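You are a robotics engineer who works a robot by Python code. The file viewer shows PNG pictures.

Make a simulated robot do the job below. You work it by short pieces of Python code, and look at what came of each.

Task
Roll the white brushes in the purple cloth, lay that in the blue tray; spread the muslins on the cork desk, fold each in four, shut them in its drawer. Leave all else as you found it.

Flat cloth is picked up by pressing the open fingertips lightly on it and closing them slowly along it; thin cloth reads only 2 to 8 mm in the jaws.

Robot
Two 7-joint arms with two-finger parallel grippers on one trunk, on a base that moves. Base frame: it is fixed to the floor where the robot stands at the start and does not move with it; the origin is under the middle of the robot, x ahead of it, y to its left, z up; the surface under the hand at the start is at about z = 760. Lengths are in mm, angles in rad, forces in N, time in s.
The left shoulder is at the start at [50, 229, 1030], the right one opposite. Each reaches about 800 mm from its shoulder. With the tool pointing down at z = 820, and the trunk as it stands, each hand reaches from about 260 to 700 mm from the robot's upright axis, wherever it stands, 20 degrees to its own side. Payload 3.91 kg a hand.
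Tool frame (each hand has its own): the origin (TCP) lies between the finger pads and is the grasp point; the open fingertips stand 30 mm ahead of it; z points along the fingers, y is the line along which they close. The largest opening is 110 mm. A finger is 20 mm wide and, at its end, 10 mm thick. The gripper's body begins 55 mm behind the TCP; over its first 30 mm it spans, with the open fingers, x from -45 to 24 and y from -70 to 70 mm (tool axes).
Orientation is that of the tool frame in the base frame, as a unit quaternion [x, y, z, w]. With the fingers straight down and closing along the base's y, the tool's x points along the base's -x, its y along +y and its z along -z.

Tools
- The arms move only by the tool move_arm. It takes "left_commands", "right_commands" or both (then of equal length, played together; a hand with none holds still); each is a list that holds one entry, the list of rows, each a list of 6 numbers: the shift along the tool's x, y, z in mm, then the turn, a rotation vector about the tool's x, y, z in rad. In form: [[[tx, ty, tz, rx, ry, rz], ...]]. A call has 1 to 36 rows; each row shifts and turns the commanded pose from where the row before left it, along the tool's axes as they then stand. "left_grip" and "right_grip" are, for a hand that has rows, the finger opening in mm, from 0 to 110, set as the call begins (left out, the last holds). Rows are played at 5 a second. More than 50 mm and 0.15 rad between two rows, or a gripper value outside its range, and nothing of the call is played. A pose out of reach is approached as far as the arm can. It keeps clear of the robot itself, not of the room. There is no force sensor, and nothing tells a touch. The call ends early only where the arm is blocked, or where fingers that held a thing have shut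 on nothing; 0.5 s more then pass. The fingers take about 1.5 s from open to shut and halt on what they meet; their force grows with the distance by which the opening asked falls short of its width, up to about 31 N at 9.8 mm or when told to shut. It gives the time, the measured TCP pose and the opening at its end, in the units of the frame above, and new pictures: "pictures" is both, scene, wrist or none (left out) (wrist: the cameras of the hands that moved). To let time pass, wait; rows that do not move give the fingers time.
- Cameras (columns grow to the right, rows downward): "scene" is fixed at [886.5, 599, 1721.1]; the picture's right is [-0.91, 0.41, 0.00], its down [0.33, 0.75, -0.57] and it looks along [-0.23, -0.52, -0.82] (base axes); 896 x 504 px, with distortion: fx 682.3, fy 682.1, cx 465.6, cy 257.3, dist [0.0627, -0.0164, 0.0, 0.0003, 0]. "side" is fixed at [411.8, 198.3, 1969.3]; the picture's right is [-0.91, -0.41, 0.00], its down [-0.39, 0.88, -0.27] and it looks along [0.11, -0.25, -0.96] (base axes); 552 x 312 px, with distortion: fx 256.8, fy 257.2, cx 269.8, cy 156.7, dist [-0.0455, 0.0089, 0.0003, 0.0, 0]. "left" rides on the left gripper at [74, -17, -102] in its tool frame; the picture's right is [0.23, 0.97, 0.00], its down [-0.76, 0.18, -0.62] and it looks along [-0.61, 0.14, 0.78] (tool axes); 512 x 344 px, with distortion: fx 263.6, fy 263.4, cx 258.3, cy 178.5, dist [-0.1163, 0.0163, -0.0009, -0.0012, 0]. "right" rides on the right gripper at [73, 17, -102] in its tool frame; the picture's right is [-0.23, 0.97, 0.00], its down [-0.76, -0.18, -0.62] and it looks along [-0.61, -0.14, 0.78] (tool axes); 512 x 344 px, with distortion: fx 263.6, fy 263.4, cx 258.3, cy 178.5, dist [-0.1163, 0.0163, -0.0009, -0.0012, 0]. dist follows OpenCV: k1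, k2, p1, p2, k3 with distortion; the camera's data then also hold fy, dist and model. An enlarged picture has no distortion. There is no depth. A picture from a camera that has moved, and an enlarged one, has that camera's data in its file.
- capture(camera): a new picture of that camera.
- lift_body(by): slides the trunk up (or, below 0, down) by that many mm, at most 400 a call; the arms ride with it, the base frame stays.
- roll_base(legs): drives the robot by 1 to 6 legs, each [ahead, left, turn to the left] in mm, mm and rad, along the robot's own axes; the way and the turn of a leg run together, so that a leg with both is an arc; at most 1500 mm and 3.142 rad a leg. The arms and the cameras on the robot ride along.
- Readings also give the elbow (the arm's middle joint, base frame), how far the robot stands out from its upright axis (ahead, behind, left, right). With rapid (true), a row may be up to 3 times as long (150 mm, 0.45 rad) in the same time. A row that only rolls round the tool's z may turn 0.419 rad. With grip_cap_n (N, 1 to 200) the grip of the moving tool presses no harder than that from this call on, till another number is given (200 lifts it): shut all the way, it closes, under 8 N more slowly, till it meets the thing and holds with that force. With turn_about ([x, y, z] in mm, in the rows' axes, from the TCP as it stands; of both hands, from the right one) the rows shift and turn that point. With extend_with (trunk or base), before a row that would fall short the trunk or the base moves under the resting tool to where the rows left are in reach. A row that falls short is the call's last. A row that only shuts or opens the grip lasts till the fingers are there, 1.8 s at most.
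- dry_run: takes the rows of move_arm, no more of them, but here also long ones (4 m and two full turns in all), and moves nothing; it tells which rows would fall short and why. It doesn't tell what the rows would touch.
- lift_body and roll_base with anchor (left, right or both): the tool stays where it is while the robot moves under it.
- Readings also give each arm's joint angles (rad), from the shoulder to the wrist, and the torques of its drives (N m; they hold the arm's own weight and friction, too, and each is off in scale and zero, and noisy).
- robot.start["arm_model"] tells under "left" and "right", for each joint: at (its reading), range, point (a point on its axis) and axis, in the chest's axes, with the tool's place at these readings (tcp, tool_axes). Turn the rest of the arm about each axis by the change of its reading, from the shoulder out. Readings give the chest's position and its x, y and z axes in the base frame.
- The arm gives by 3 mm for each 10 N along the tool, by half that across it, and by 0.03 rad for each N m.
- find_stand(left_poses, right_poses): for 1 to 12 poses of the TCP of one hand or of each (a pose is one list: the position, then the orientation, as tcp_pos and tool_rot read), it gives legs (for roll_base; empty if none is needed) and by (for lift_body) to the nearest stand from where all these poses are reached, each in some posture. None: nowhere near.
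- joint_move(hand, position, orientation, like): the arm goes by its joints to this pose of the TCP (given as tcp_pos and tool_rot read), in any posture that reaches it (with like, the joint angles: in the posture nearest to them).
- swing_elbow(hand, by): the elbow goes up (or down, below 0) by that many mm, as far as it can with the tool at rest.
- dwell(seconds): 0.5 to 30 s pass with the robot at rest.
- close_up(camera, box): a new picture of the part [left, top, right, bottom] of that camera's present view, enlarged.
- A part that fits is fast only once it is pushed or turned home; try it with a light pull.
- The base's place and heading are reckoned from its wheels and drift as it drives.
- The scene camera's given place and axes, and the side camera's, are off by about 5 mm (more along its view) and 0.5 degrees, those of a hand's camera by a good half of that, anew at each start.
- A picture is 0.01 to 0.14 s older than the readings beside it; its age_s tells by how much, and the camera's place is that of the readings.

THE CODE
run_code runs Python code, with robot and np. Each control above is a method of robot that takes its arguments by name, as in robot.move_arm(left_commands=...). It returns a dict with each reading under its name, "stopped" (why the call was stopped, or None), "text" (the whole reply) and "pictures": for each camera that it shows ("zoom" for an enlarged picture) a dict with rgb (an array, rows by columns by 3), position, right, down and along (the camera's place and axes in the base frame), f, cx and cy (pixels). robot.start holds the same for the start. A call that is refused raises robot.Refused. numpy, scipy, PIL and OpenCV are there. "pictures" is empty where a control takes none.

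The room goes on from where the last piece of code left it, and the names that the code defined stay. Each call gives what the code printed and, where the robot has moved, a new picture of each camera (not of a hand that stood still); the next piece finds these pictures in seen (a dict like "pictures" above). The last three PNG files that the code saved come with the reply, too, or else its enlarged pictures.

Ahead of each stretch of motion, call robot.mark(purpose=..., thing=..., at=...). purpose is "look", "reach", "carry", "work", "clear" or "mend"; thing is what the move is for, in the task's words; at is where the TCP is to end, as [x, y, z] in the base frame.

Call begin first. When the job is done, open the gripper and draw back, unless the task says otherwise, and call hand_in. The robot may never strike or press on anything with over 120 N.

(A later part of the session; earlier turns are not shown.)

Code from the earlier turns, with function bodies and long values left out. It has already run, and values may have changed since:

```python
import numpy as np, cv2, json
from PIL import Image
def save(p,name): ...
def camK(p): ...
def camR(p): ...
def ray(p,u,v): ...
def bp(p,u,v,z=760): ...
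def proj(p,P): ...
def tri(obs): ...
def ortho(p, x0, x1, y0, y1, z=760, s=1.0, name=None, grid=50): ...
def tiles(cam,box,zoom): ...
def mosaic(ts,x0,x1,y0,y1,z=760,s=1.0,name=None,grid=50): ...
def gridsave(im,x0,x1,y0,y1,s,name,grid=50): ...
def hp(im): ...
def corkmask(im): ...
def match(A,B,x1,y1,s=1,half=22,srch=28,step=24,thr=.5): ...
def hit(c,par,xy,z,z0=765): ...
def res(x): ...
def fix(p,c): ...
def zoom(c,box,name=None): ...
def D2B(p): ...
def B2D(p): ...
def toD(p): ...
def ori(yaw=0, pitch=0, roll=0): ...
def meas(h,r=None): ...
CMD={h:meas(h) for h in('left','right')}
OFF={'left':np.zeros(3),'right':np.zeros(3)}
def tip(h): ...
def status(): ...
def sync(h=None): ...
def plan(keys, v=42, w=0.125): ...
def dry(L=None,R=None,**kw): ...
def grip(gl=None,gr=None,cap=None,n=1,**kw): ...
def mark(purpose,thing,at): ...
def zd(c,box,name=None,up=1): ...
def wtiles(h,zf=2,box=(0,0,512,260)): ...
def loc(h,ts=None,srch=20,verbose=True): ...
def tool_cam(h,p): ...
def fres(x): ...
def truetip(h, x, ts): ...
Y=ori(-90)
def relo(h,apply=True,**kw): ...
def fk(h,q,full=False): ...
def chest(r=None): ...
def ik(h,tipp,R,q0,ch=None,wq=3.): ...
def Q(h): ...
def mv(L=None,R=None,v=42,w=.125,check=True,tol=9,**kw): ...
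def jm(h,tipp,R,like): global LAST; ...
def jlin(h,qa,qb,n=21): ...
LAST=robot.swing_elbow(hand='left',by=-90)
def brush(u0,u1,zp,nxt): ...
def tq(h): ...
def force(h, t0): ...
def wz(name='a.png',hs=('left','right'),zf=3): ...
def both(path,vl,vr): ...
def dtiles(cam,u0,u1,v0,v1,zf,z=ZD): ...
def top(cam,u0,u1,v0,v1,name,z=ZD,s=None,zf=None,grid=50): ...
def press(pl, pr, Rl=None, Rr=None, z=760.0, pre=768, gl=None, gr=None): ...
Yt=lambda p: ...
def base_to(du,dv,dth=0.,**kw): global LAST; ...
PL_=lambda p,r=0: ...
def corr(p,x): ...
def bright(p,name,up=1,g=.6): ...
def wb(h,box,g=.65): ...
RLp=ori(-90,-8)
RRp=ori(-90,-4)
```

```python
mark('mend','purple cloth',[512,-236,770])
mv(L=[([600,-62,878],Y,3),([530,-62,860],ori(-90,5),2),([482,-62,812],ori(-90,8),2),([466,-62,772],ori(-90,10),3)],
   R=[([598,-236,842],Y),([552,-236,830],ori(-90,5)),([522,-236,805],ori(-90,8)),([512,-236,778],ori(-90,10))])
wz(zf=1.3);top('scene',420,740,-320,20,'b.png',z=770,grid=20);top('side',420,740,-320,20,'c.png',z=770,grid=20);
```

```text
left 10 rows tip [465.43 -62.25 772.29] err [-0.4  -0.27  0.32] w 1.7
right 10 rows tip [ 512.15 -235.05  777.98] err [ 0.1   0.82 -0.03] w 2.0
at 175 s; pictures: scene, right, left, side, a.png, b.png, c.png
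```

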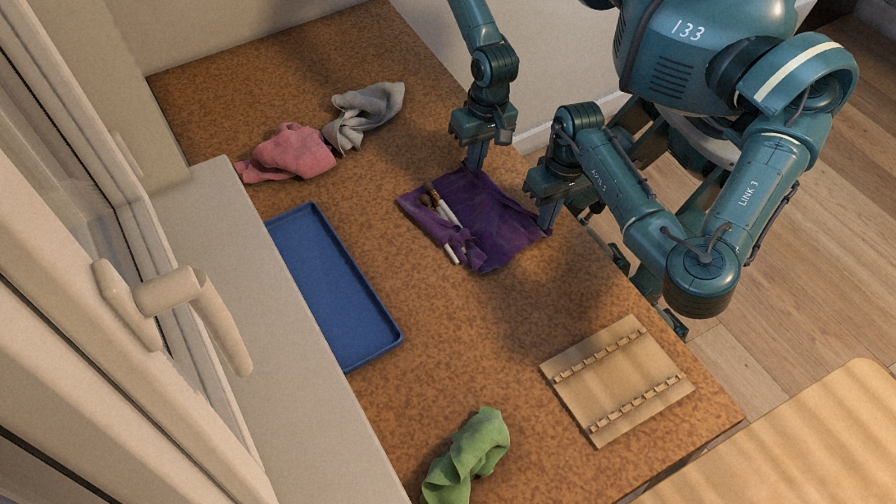

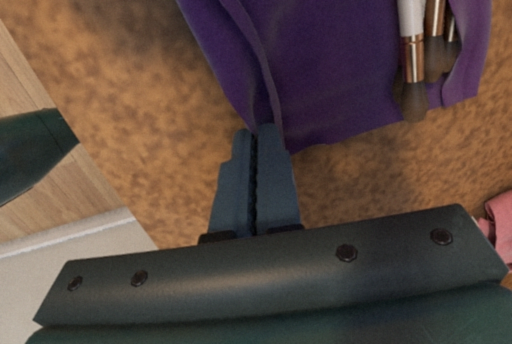

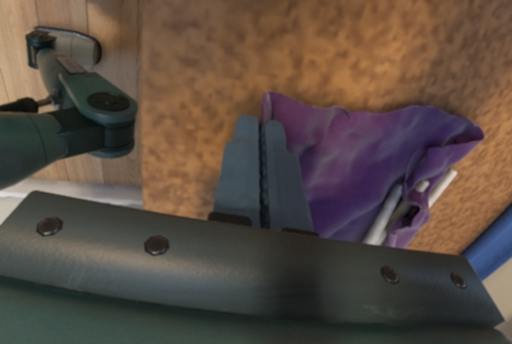

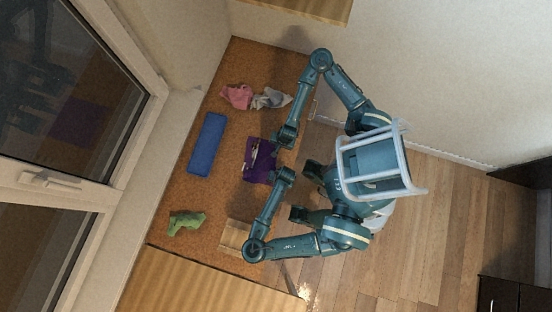

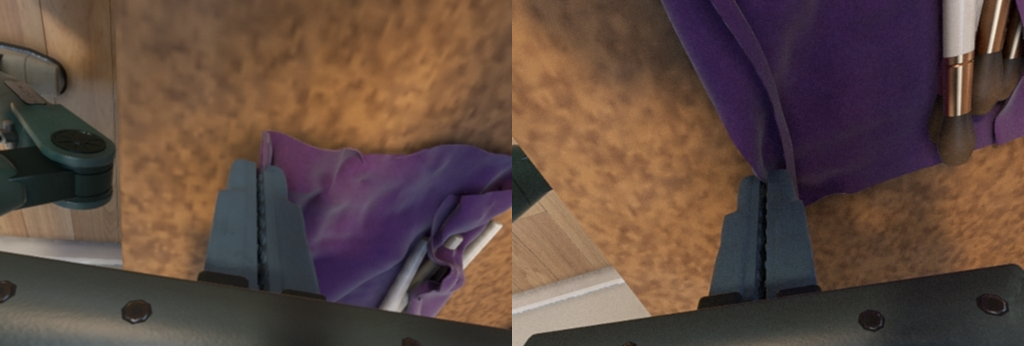

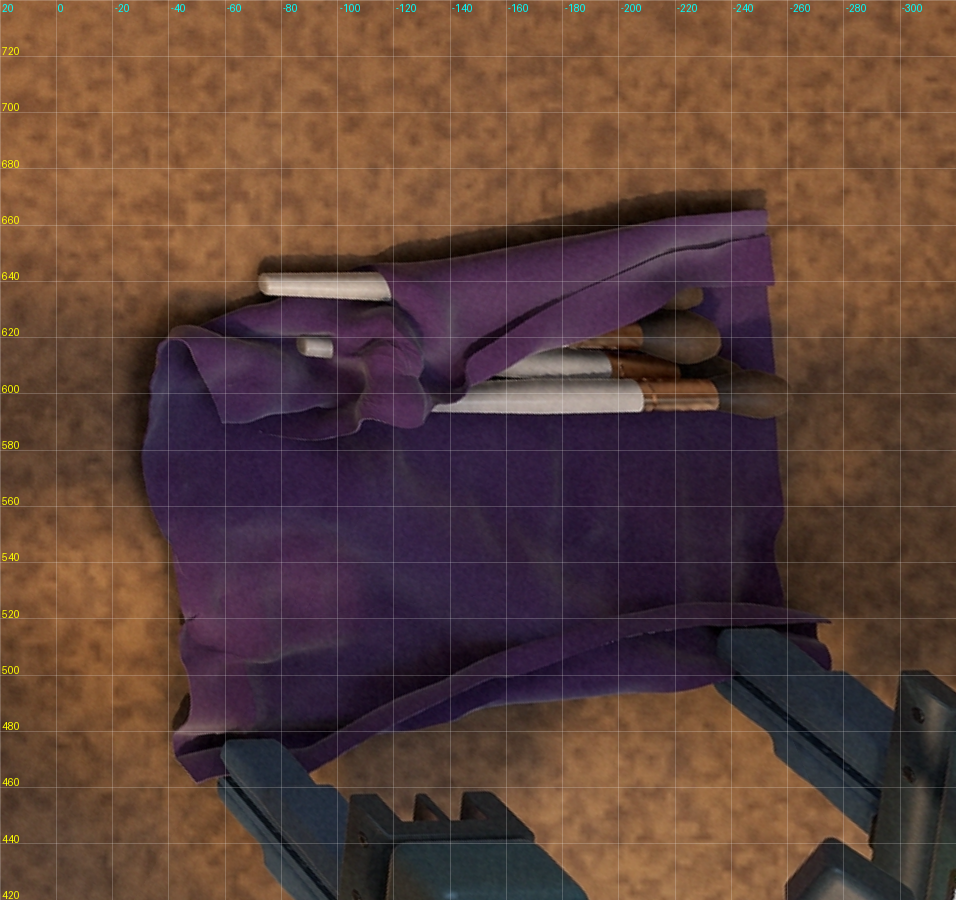

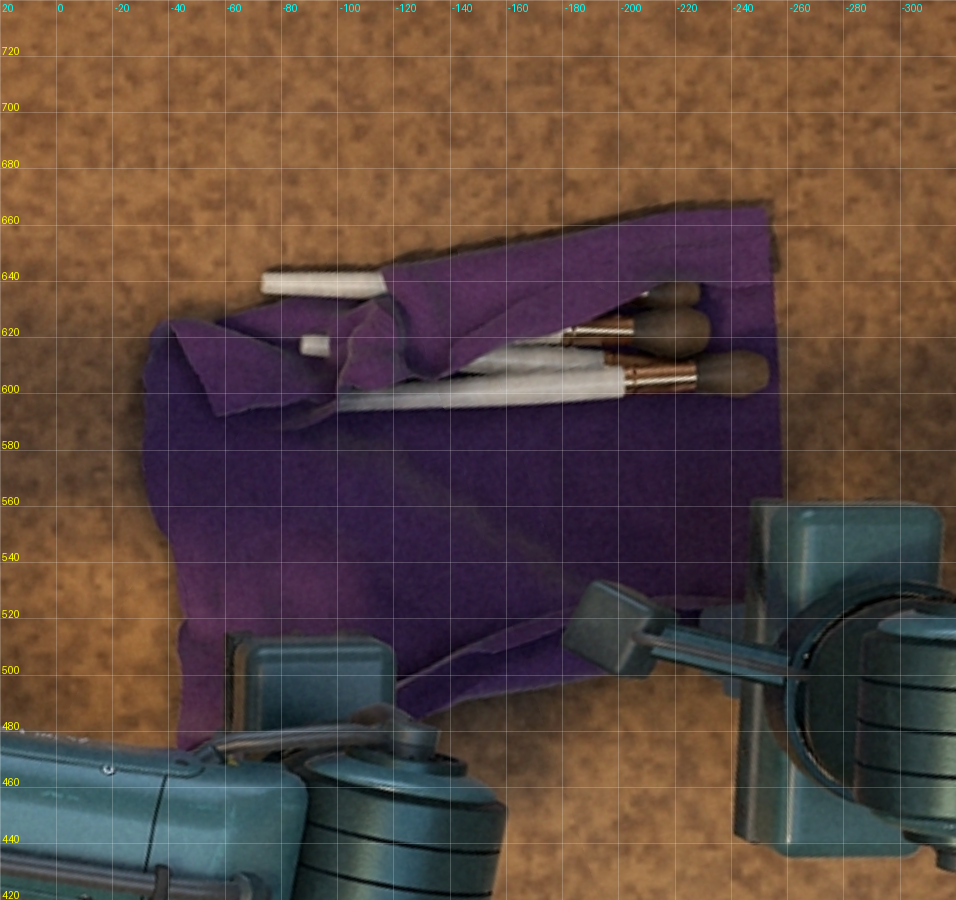

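```python
mark('mend','purple cloth',[640,-250,810])
mv(L=[([462,-62,772],ori(-90,8),2),([448,-62,772],ori(-90,4),2),([450,-58,805],Y,2),([605,-45,815],Y)],
   R=[([505,-236,772],ori(-90,8)),([455,-236,770],ori(-90,4)),([455,-240,805],Y),([640,-250,810],Y)],gl=16,gr=26)
xl,tl=relo('left');xr,tr=relo('right')
Image.fromarray(np.hstack([wb('left',[150,40,410,215]),wb('right',[130,0,390,175])])).save('a.png')
top('scene',420,740,-320,20,'b.png',z=770,grid=20);top('side',420,740,-320,20,'c.png',z=770,grid=20);
```

```text
left 13 rows tip [605.32 -44.77 814.46] err [ 0.4   0.23 -0.54] w 15.8
right 13 rows tip [ 640.23 -249.76  809.82] err [ 0.4   0.31 -0.18] w 26.1
left n 172 cam shift [ 3.87 -1.15 -1.8 ] rot mrad [11.57  3.34 14.46] med 0.08 tip shift [ 4.47  0.65 -2.69]
left true tip [607.7  -45.57 814.73] off [2.1  5.72 1.63] was [-0.29  6.53  1.36] rot [11.86  1.94 12.15]
right n 373 cam shift [-3.07  2.6  -0.62] rot mrad [-2.52  6.81  2.29] med 0.09 tip shift [-3.8   2.23 -0.31]
right true tip [ 640.64 -250.61  809.78] off [-3.64  0.23  1.08] was [-4.05  1.08  1.12] rot [-3.03  6.96  2.44]
at 178 s; pictures: scene, right, left, side, a.png, b.png, c.png
```

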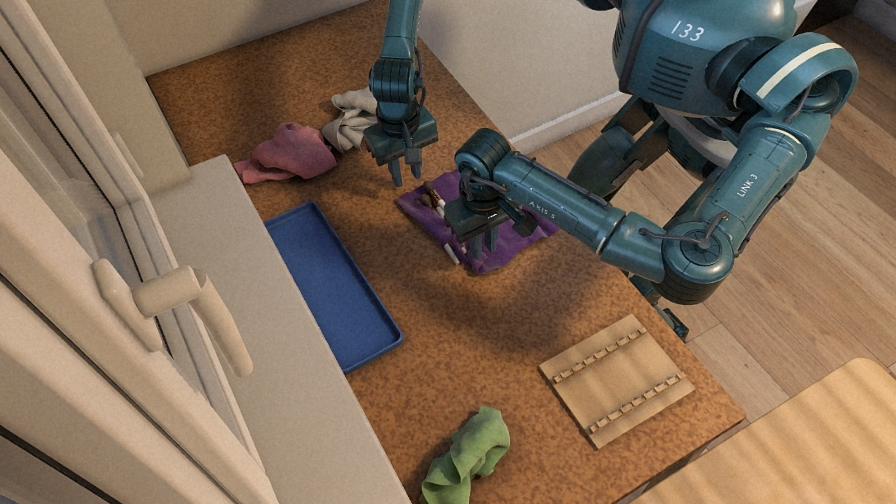

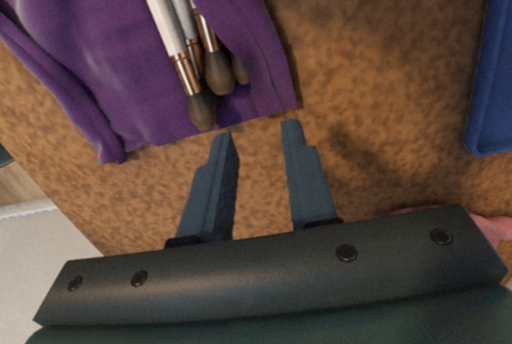

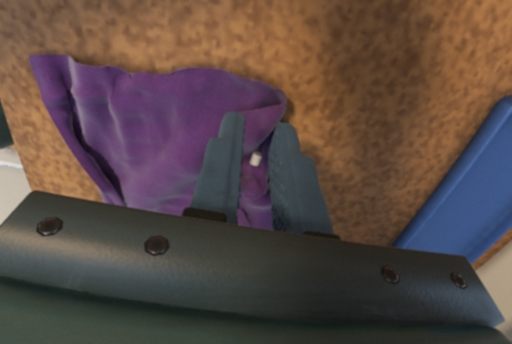

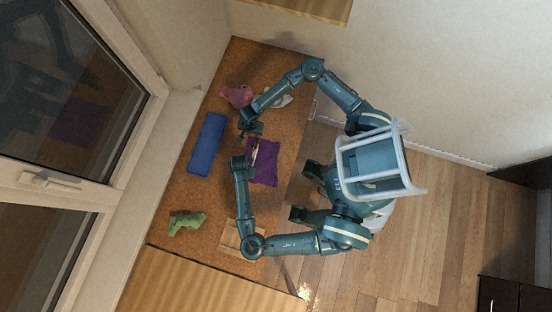

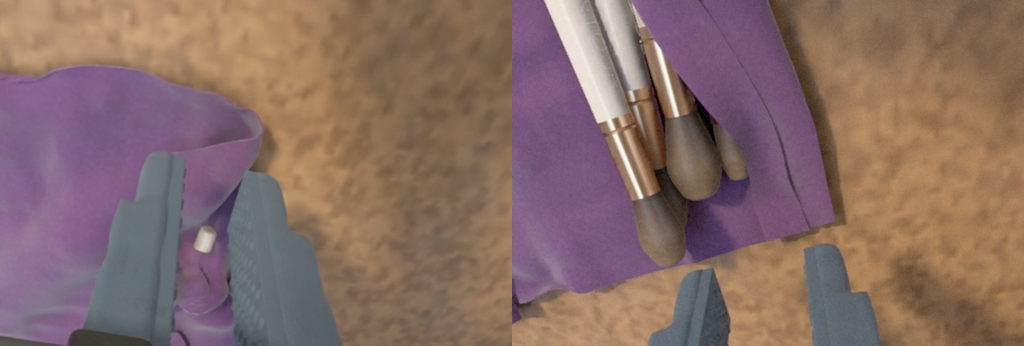

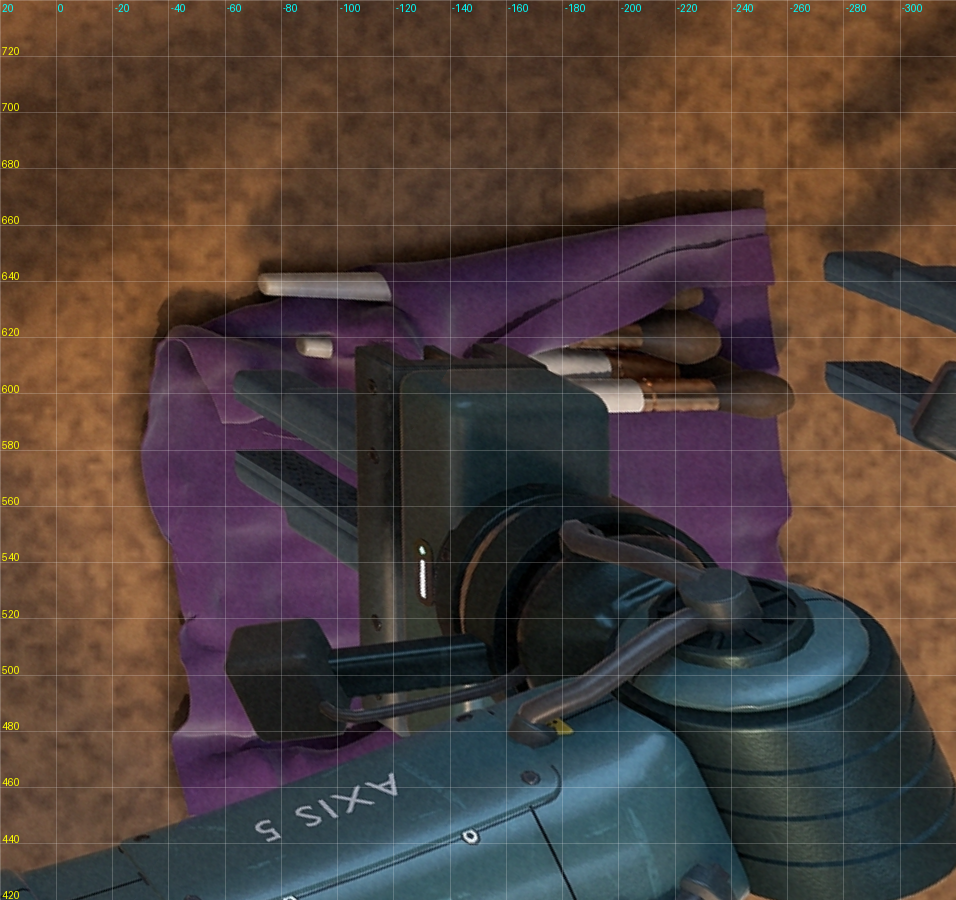

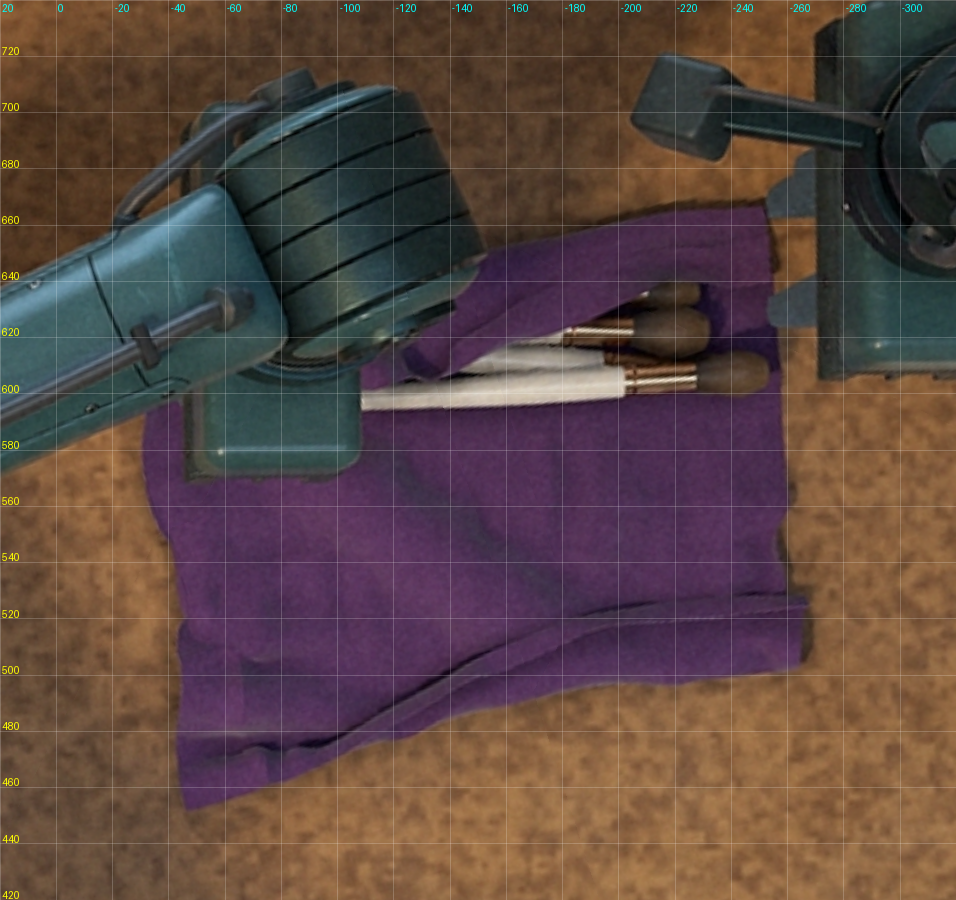

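```python
ZW=corr(toD(robot.close_up(camera='right',box=[150,20,300,121])['pictures']['zoom']),xr);bright(ZW,'a.png',2,.7)
ZS=zd('side',[228,122,282,152]);bright(ZS,'b.png',2,.7)
ZC_=zd('scene',[385,165,475,215]);bright(ZC_,'c.png',1,.7)
```

```text
at 178 s; pictures: a.png, b.png, c.png
```

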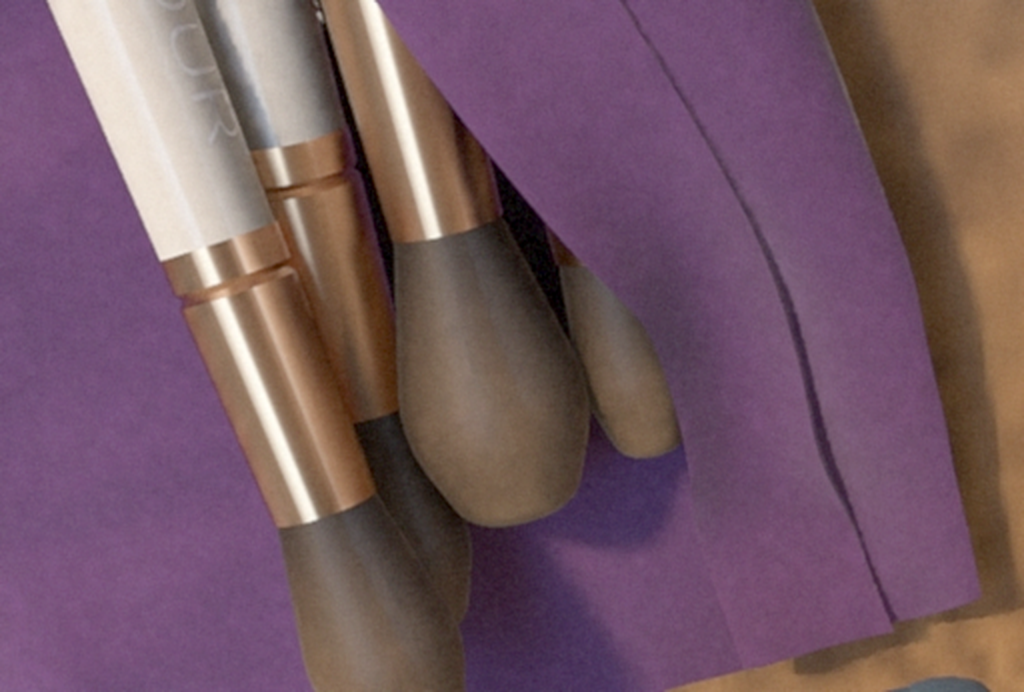

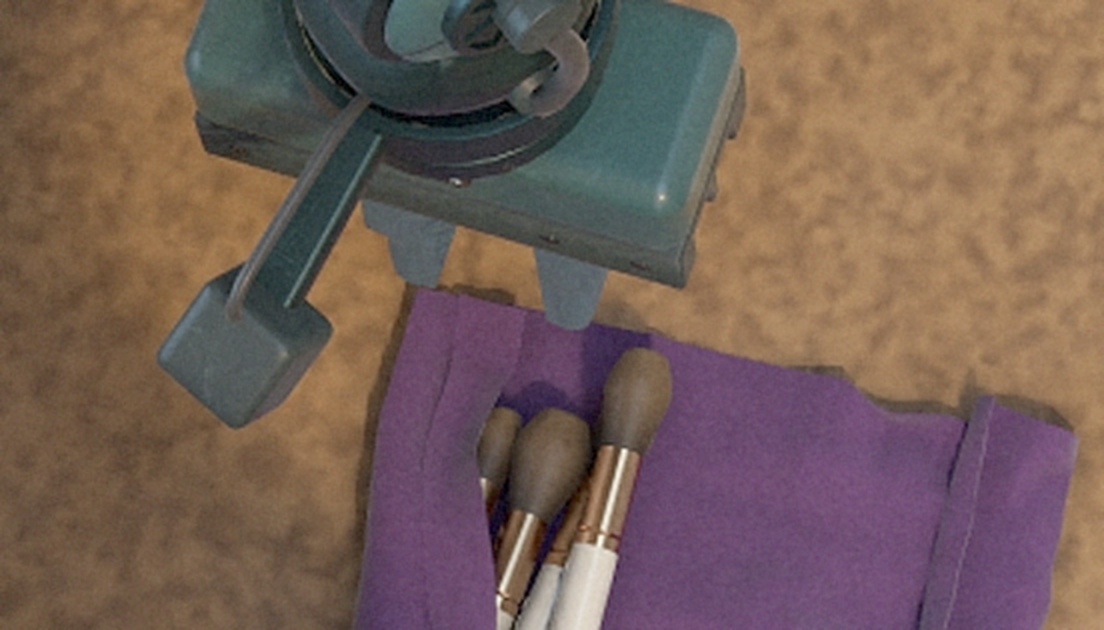

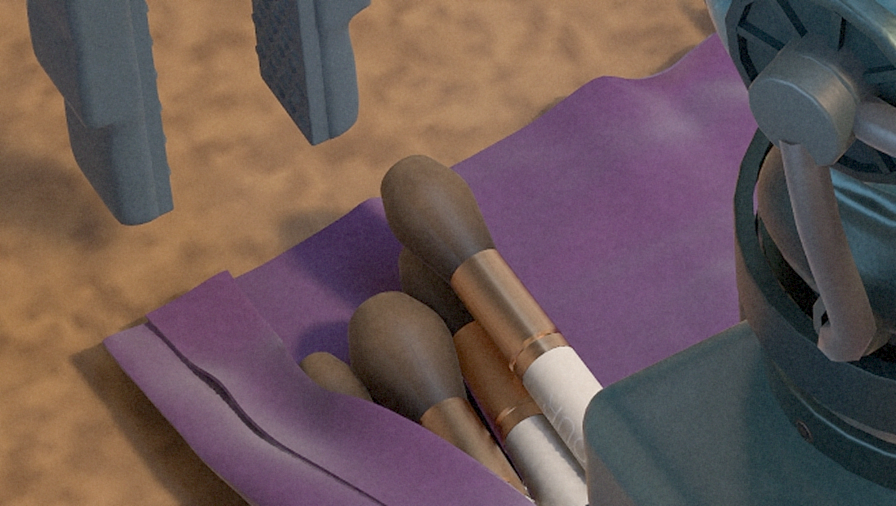

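```python
print('#4 fer/head',tri([(ZW,326/2,511/2),(ZS,619/2,449/2),(ZC_,474,265)])[0])
print('#4 fer/handle',tri([(ZW,220/2,243/2),(ZS,596/2,547/2),(ZC_,546,362)])[0])
print('#2 fer/head',tri([(ZW,447/2,232/2),(ZS,528/2,517/2),(ZC_,444,410)])[0])
print('#3 fer/handle',tri([(ZW,296/2,142/2),(ZC_,524,428)])[0])
print('#1 tip',tri([(ZW,650/2,450/2),(ZS,505/2,411/2),(ZC_,315,358)])[0])
print('flap corner',tri([(ZW,737/2,665/2),(ZS,524/2,309/2),(ZC_,229,271)])[0])
print('fold corner',tri([(ZW,980/2,596/2),(ZS,417/2,290/2),(ZC_,104,338)])[0])
print('flap edge',tri([(ZW,490/2,160/2),(ZC_,440,435)]))
```

```text
#4 fer/head [ 604.56 -222.84  783.76]
#4 fer/handle [ 602.9  -199.02  779.98]
#2 fer/head [ 621.75 -203.47  773.47]
#3 fer/handle [ 610.84 -193.71  772.35]
#1 tip [ 635.42 -227.43  772.15]
flap corner [ 639.2  -252.94  772.58]
fold corner [ 666.   -250.2   772.81]
flap edge (array([ 626.84, -198.26,  775.03]), [array([-8.9, -0.2]), array([-8.3,  2.4])])
at 178 s; pictures: none, as the robot has not moved
```

```python
mark('mend','purple cloth',[623,-246,766])
mv(L=[([603,-48,790],Y,4),([603,-48,768],None,2),([603,-48,761.5],None,2)],R=[([589,-247,810],Y),([589,-247,775],),([589,-247,765],)],gl=0,gr=68)
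mv(R=[([628,-245,765.5],None,5),([628,-235,772],None,2),([622,-212,795],None,2)],gr=104)
status()
ZS=zd('side',[222,118,282,158]);bright(ZS,'b.png',2,.7)
bright(zd('scene',[375,160,505,280]),'c.png',1,.7)
Image.fromarray(wb('right',[100,0,440,228])).save('a.png')
```

```text
left 8 rows tip [603.03 -48.44 763.53] err [ 0.04 -0.36  2.03] w 0.0
right 8 rows tip [ 589.01 -246.5   765.28] err [0.14 0.54 0.28] w 68.3
right 9 rows tip [ 621.99 -210.94  795.48] err [0.08 1.14 0.48] w 104.3
left tip [603.13 -48.45 763.53] meas-cmd [ 0.14 -0.37  2.03] rot err mrad [-2.82  0.16 -3.08] w 0.0 elb [469. 215. 983.]
   q [1.4, 0.47, -1.5, 1.63, 1.42, -1.57, -0.39] tq [12.31, -0.17, 5.17, 0.66, -0.11, 0.05, 0.04]
right tip [ 621.99 -210.94  795.48] meas-cmd [0.08 1.14 0.48] rot err mrad [-2.66  2.98 -3.08] w 104.3 elb [ 465. -449. 1099.]
   q [1.83, 0.34, -2.0, 1.5, -1.28, 1.27, -0.53] tq [17.34, 1.57, 8.74, -1.11, 0.08, 0.18, -0.3]
t 181.9 stopped None chest [ 129.98 -129.45 1029.7 ]
at 182 s; pictures: scene, right, left, side, b.png, c.png, a.png
```

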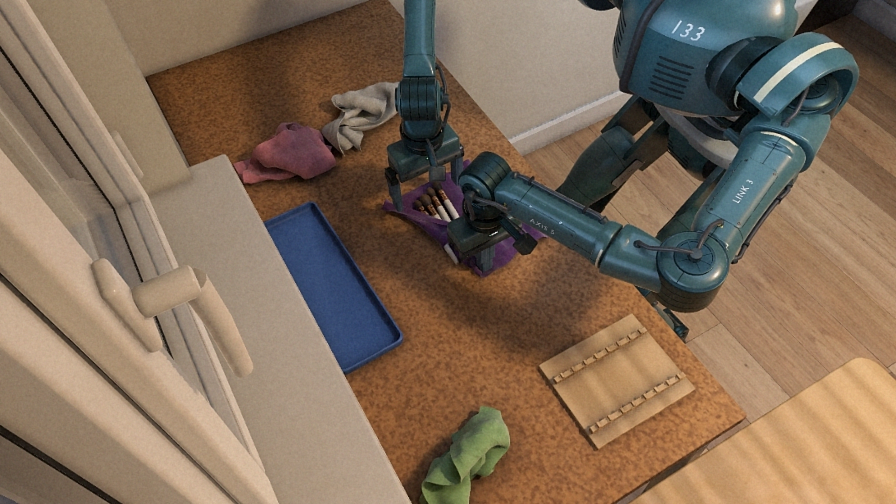

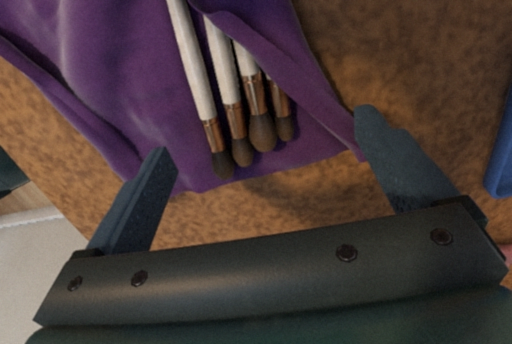

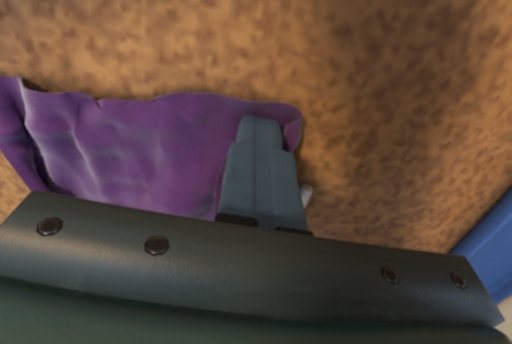

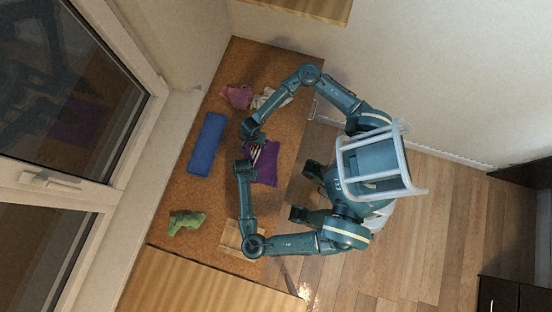

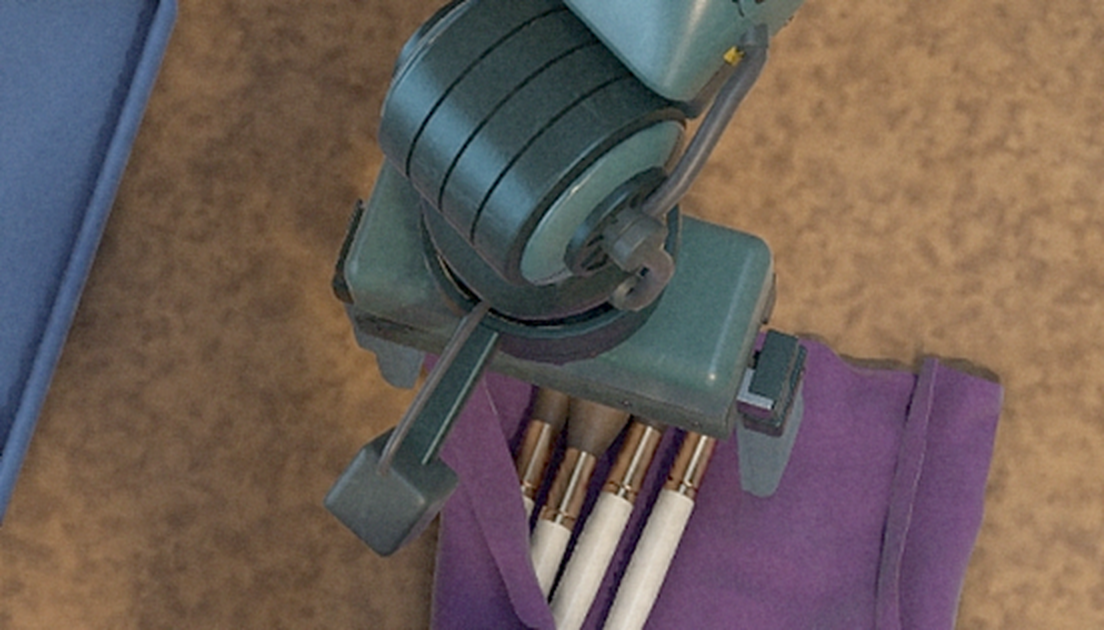

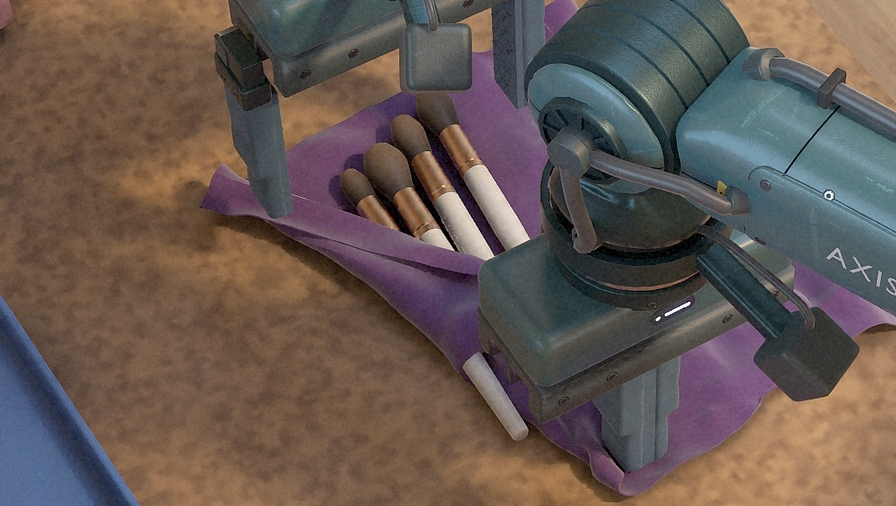

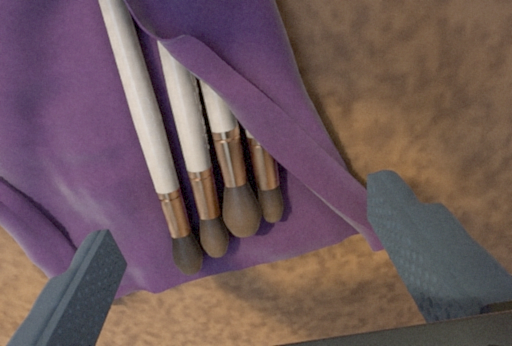

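```python
xr,tr=relo('right',apply=False)
mosaic([corr(p,xr) for p in tr],560,720,-290,-130,z=772,s=5,name='a.png',grid=10);
```

```text
right n 181 cam shift [-3.77  2.54 -0.25] rot mrad [-1.85  5.78  2.56] med 0.09 tip shift [-4.35  2.25 -0.01]
right true tip [ 621.43 -210.92  795.77] off [-4.21  0.25  1.37] was [-3.64  0.23  1.08] rot [-2.36  5.93  2.71]
at 182 s; pictures: a.png
```

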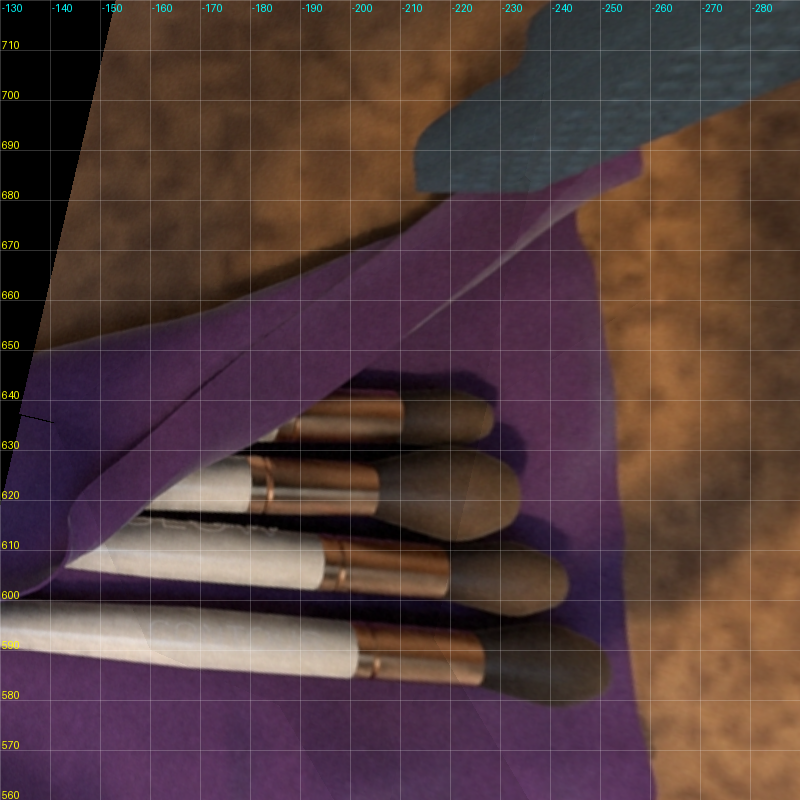

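```python
mark('mend','white brushes',[614,-300,768])
mv(R=[([614,-215,790],Y,3),([614,-215,766.3],None,3)],gr=68)
try: grip(gr=30,cap=4)
except RuntimeError: pass
Image.fromarray(wb('right',[100,0,440,228])).save('a.png')
print(LAST['right_gripper_width'])
```

```text
right 6 rows tip [ 613.82 -214.09  766.28] err [-0.13  0.95 -0.02] w 72.3
right 1 rows tip [ 613.26 -214.53  765.88] err [-0.78  0.52 -0.42] w 48.5
48.5
at 190 s; pictures: scene, right, side, a.png
```

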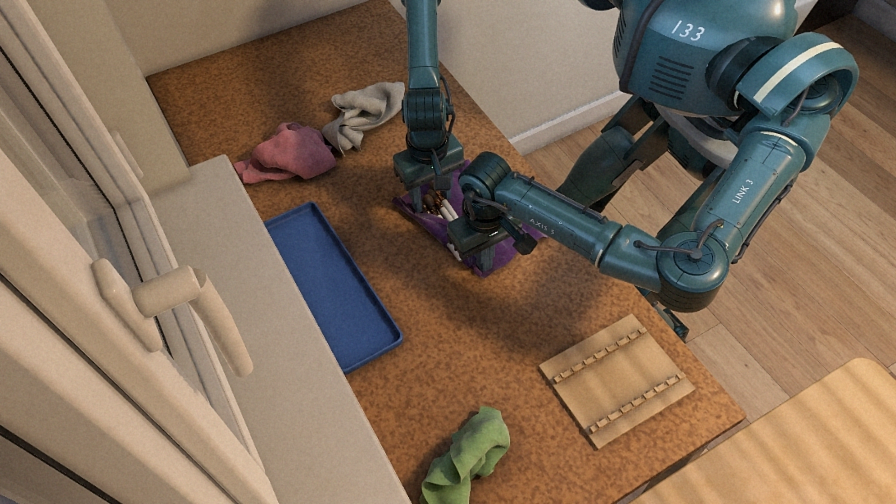

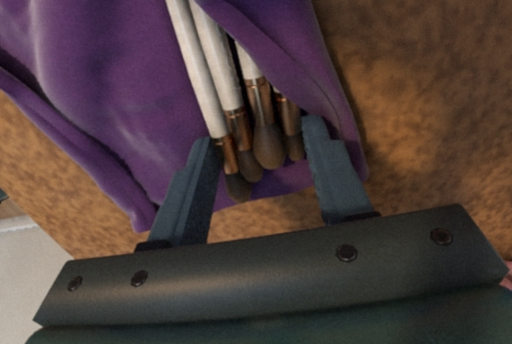

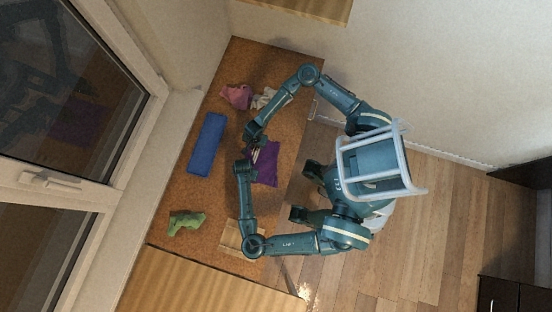

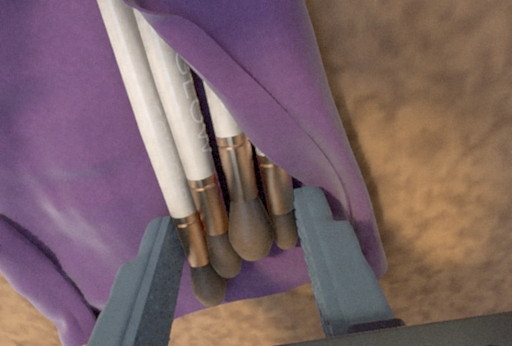

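```python
mark('mend','white brushes',[612,-315,769])
mv(R=[([614,-217,769],None,2),([612,-315,769],None,10)])
Image.fromarray(wb('right',[100,0,440,228])).save('a.png')
top('scene',420,740,-380,20,'b.png',z=770,grid=20);top('side',420,740,-380,20,'c.png',z=770,grid=20);
```

```text
right 12 rows tip [ 611.48 -314.44  769.08] err [-0.52  0.47  0.08] w 32.3
at 194 s; pictures: scene, right, side, a.png, b.png, c.png
```

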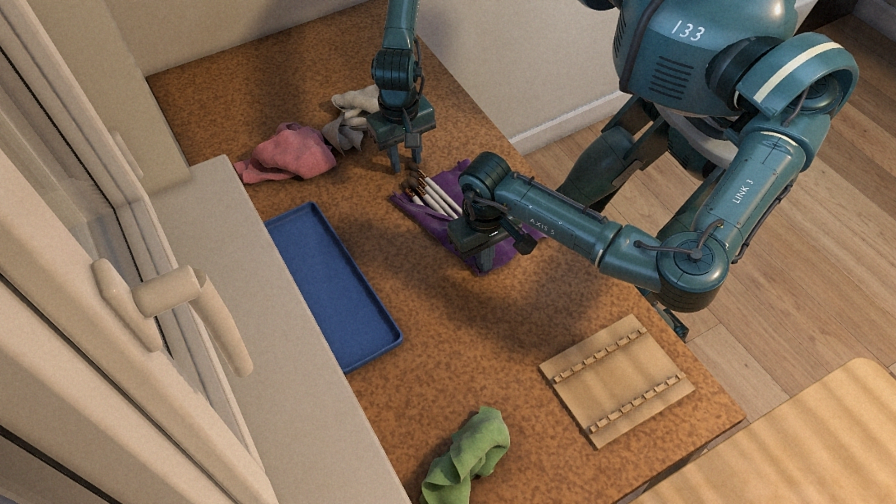

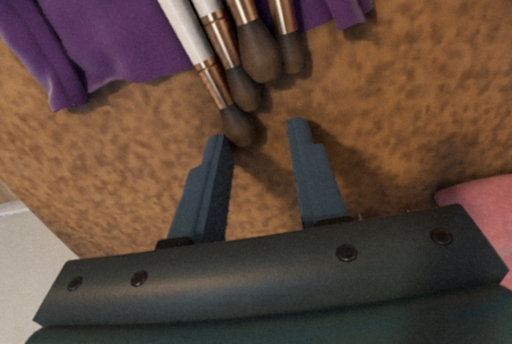

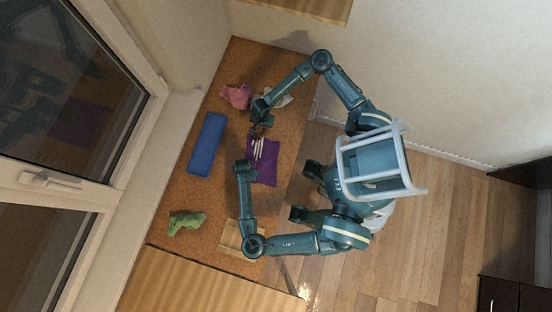

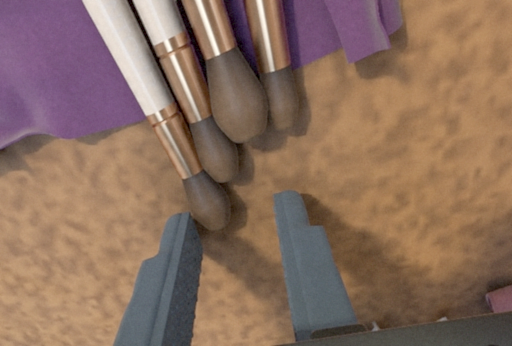

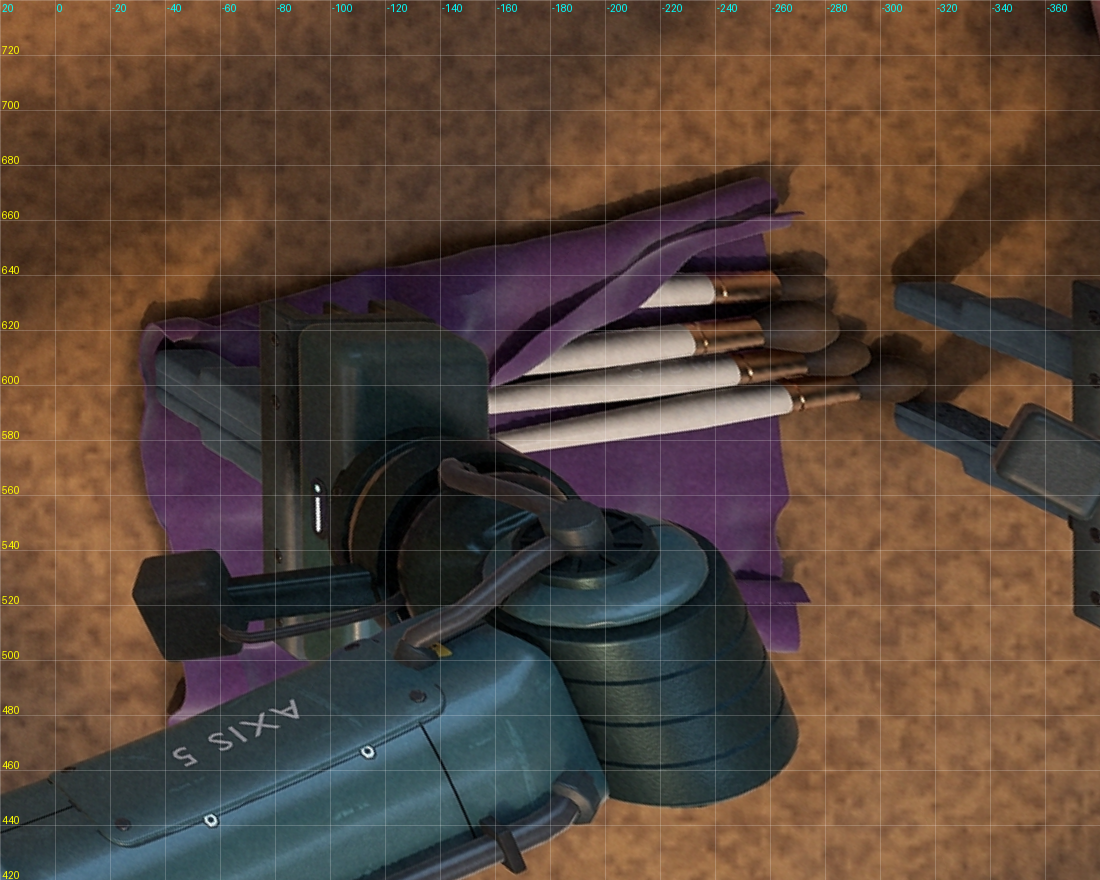

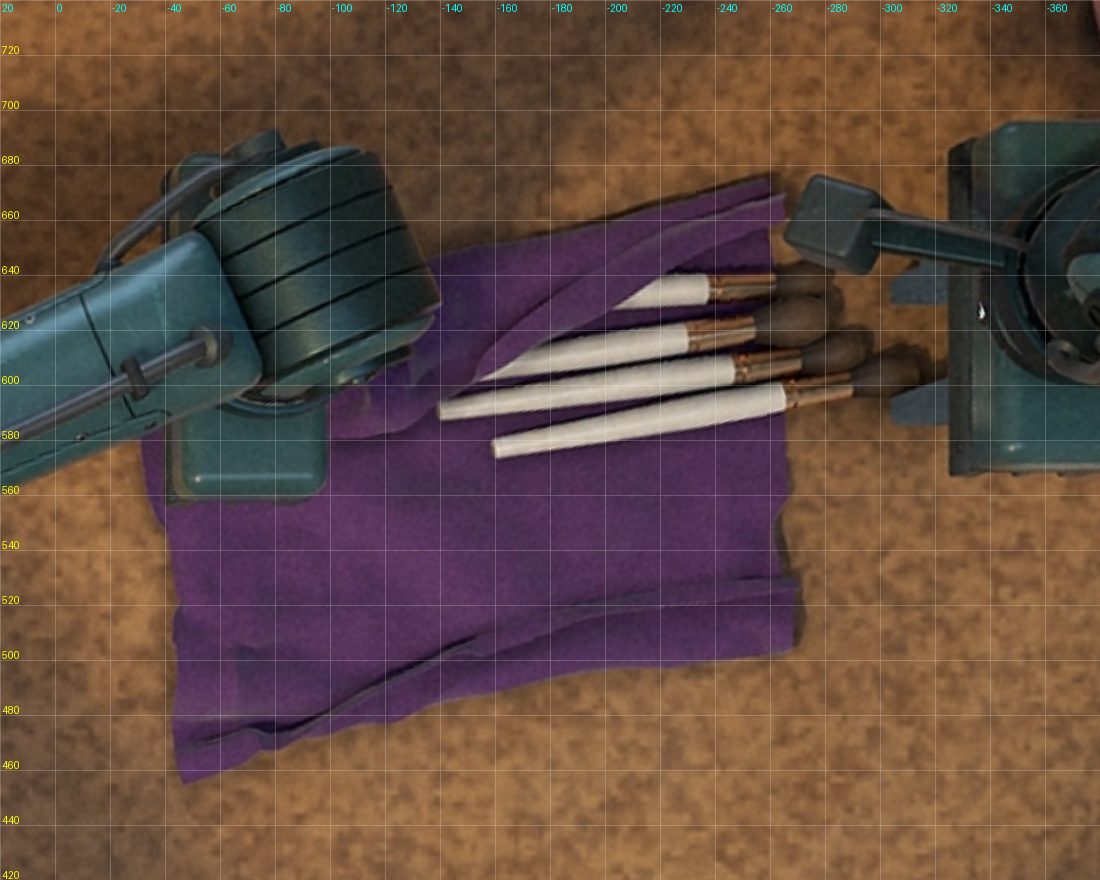

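```python
mark('mend','purple cloth',[600,-30,830])
mv(L=[([603,-46,790],None,2),([600,-25,830],None,2)],R=[([611,-315,795],),([612,-285,820],)],gl=26,gr=70,cap=12)
xl,tl=relo('left');xr,tr=relo('right')
ZW=corr(toD(robot.close_up(camera='left',box=[170,70,370,205])['pictures']['zoom']),xl);bright(ZW,'a.png',2,.7)
ZC_=zd('scene',[420,195,540,290]);bright(ZC_,'b.png',1,.7)
ZS=zd('side',[225,125,295,195]);bright(ZS,'c.png',2,.7)
```

```text
left 4 rows tip [600.48 -25.26 829.23] err [ 0.44 -0.21 -0.77] w 26.1
right 4 rows tip [ 612.31 -284.79  820.38] err [0.35 0.16 0.38] w 70.3
left n 124 cam shift [ 2.86 -1.17 -1.65] rot mrad [10.28  1.11 14.  ] med 0.08 tip shift [ 3.72  0.46 -2.41]
left true tip [599.72 -25.43 829.47] off [1.34 5.55 1.87] was [2.1  5.72 1.63] rot [10.59 -0.3  11.69]
right n 368 cam shift [-3.41  2.51 -0.44] rot mrad [-2.6   5.15  2.74] med 0.09 tip shift [-3.89  2.12 -0.16]
right true tip [ 612.2  -284.91  820.52] off [-3.75  0.11  1.22] was [-3.64  0.23  1.08] rot [-3.1   5.3   2.89]
at 196 s; pictures: scene, right, left, side, a.png, b.png, c.png
```

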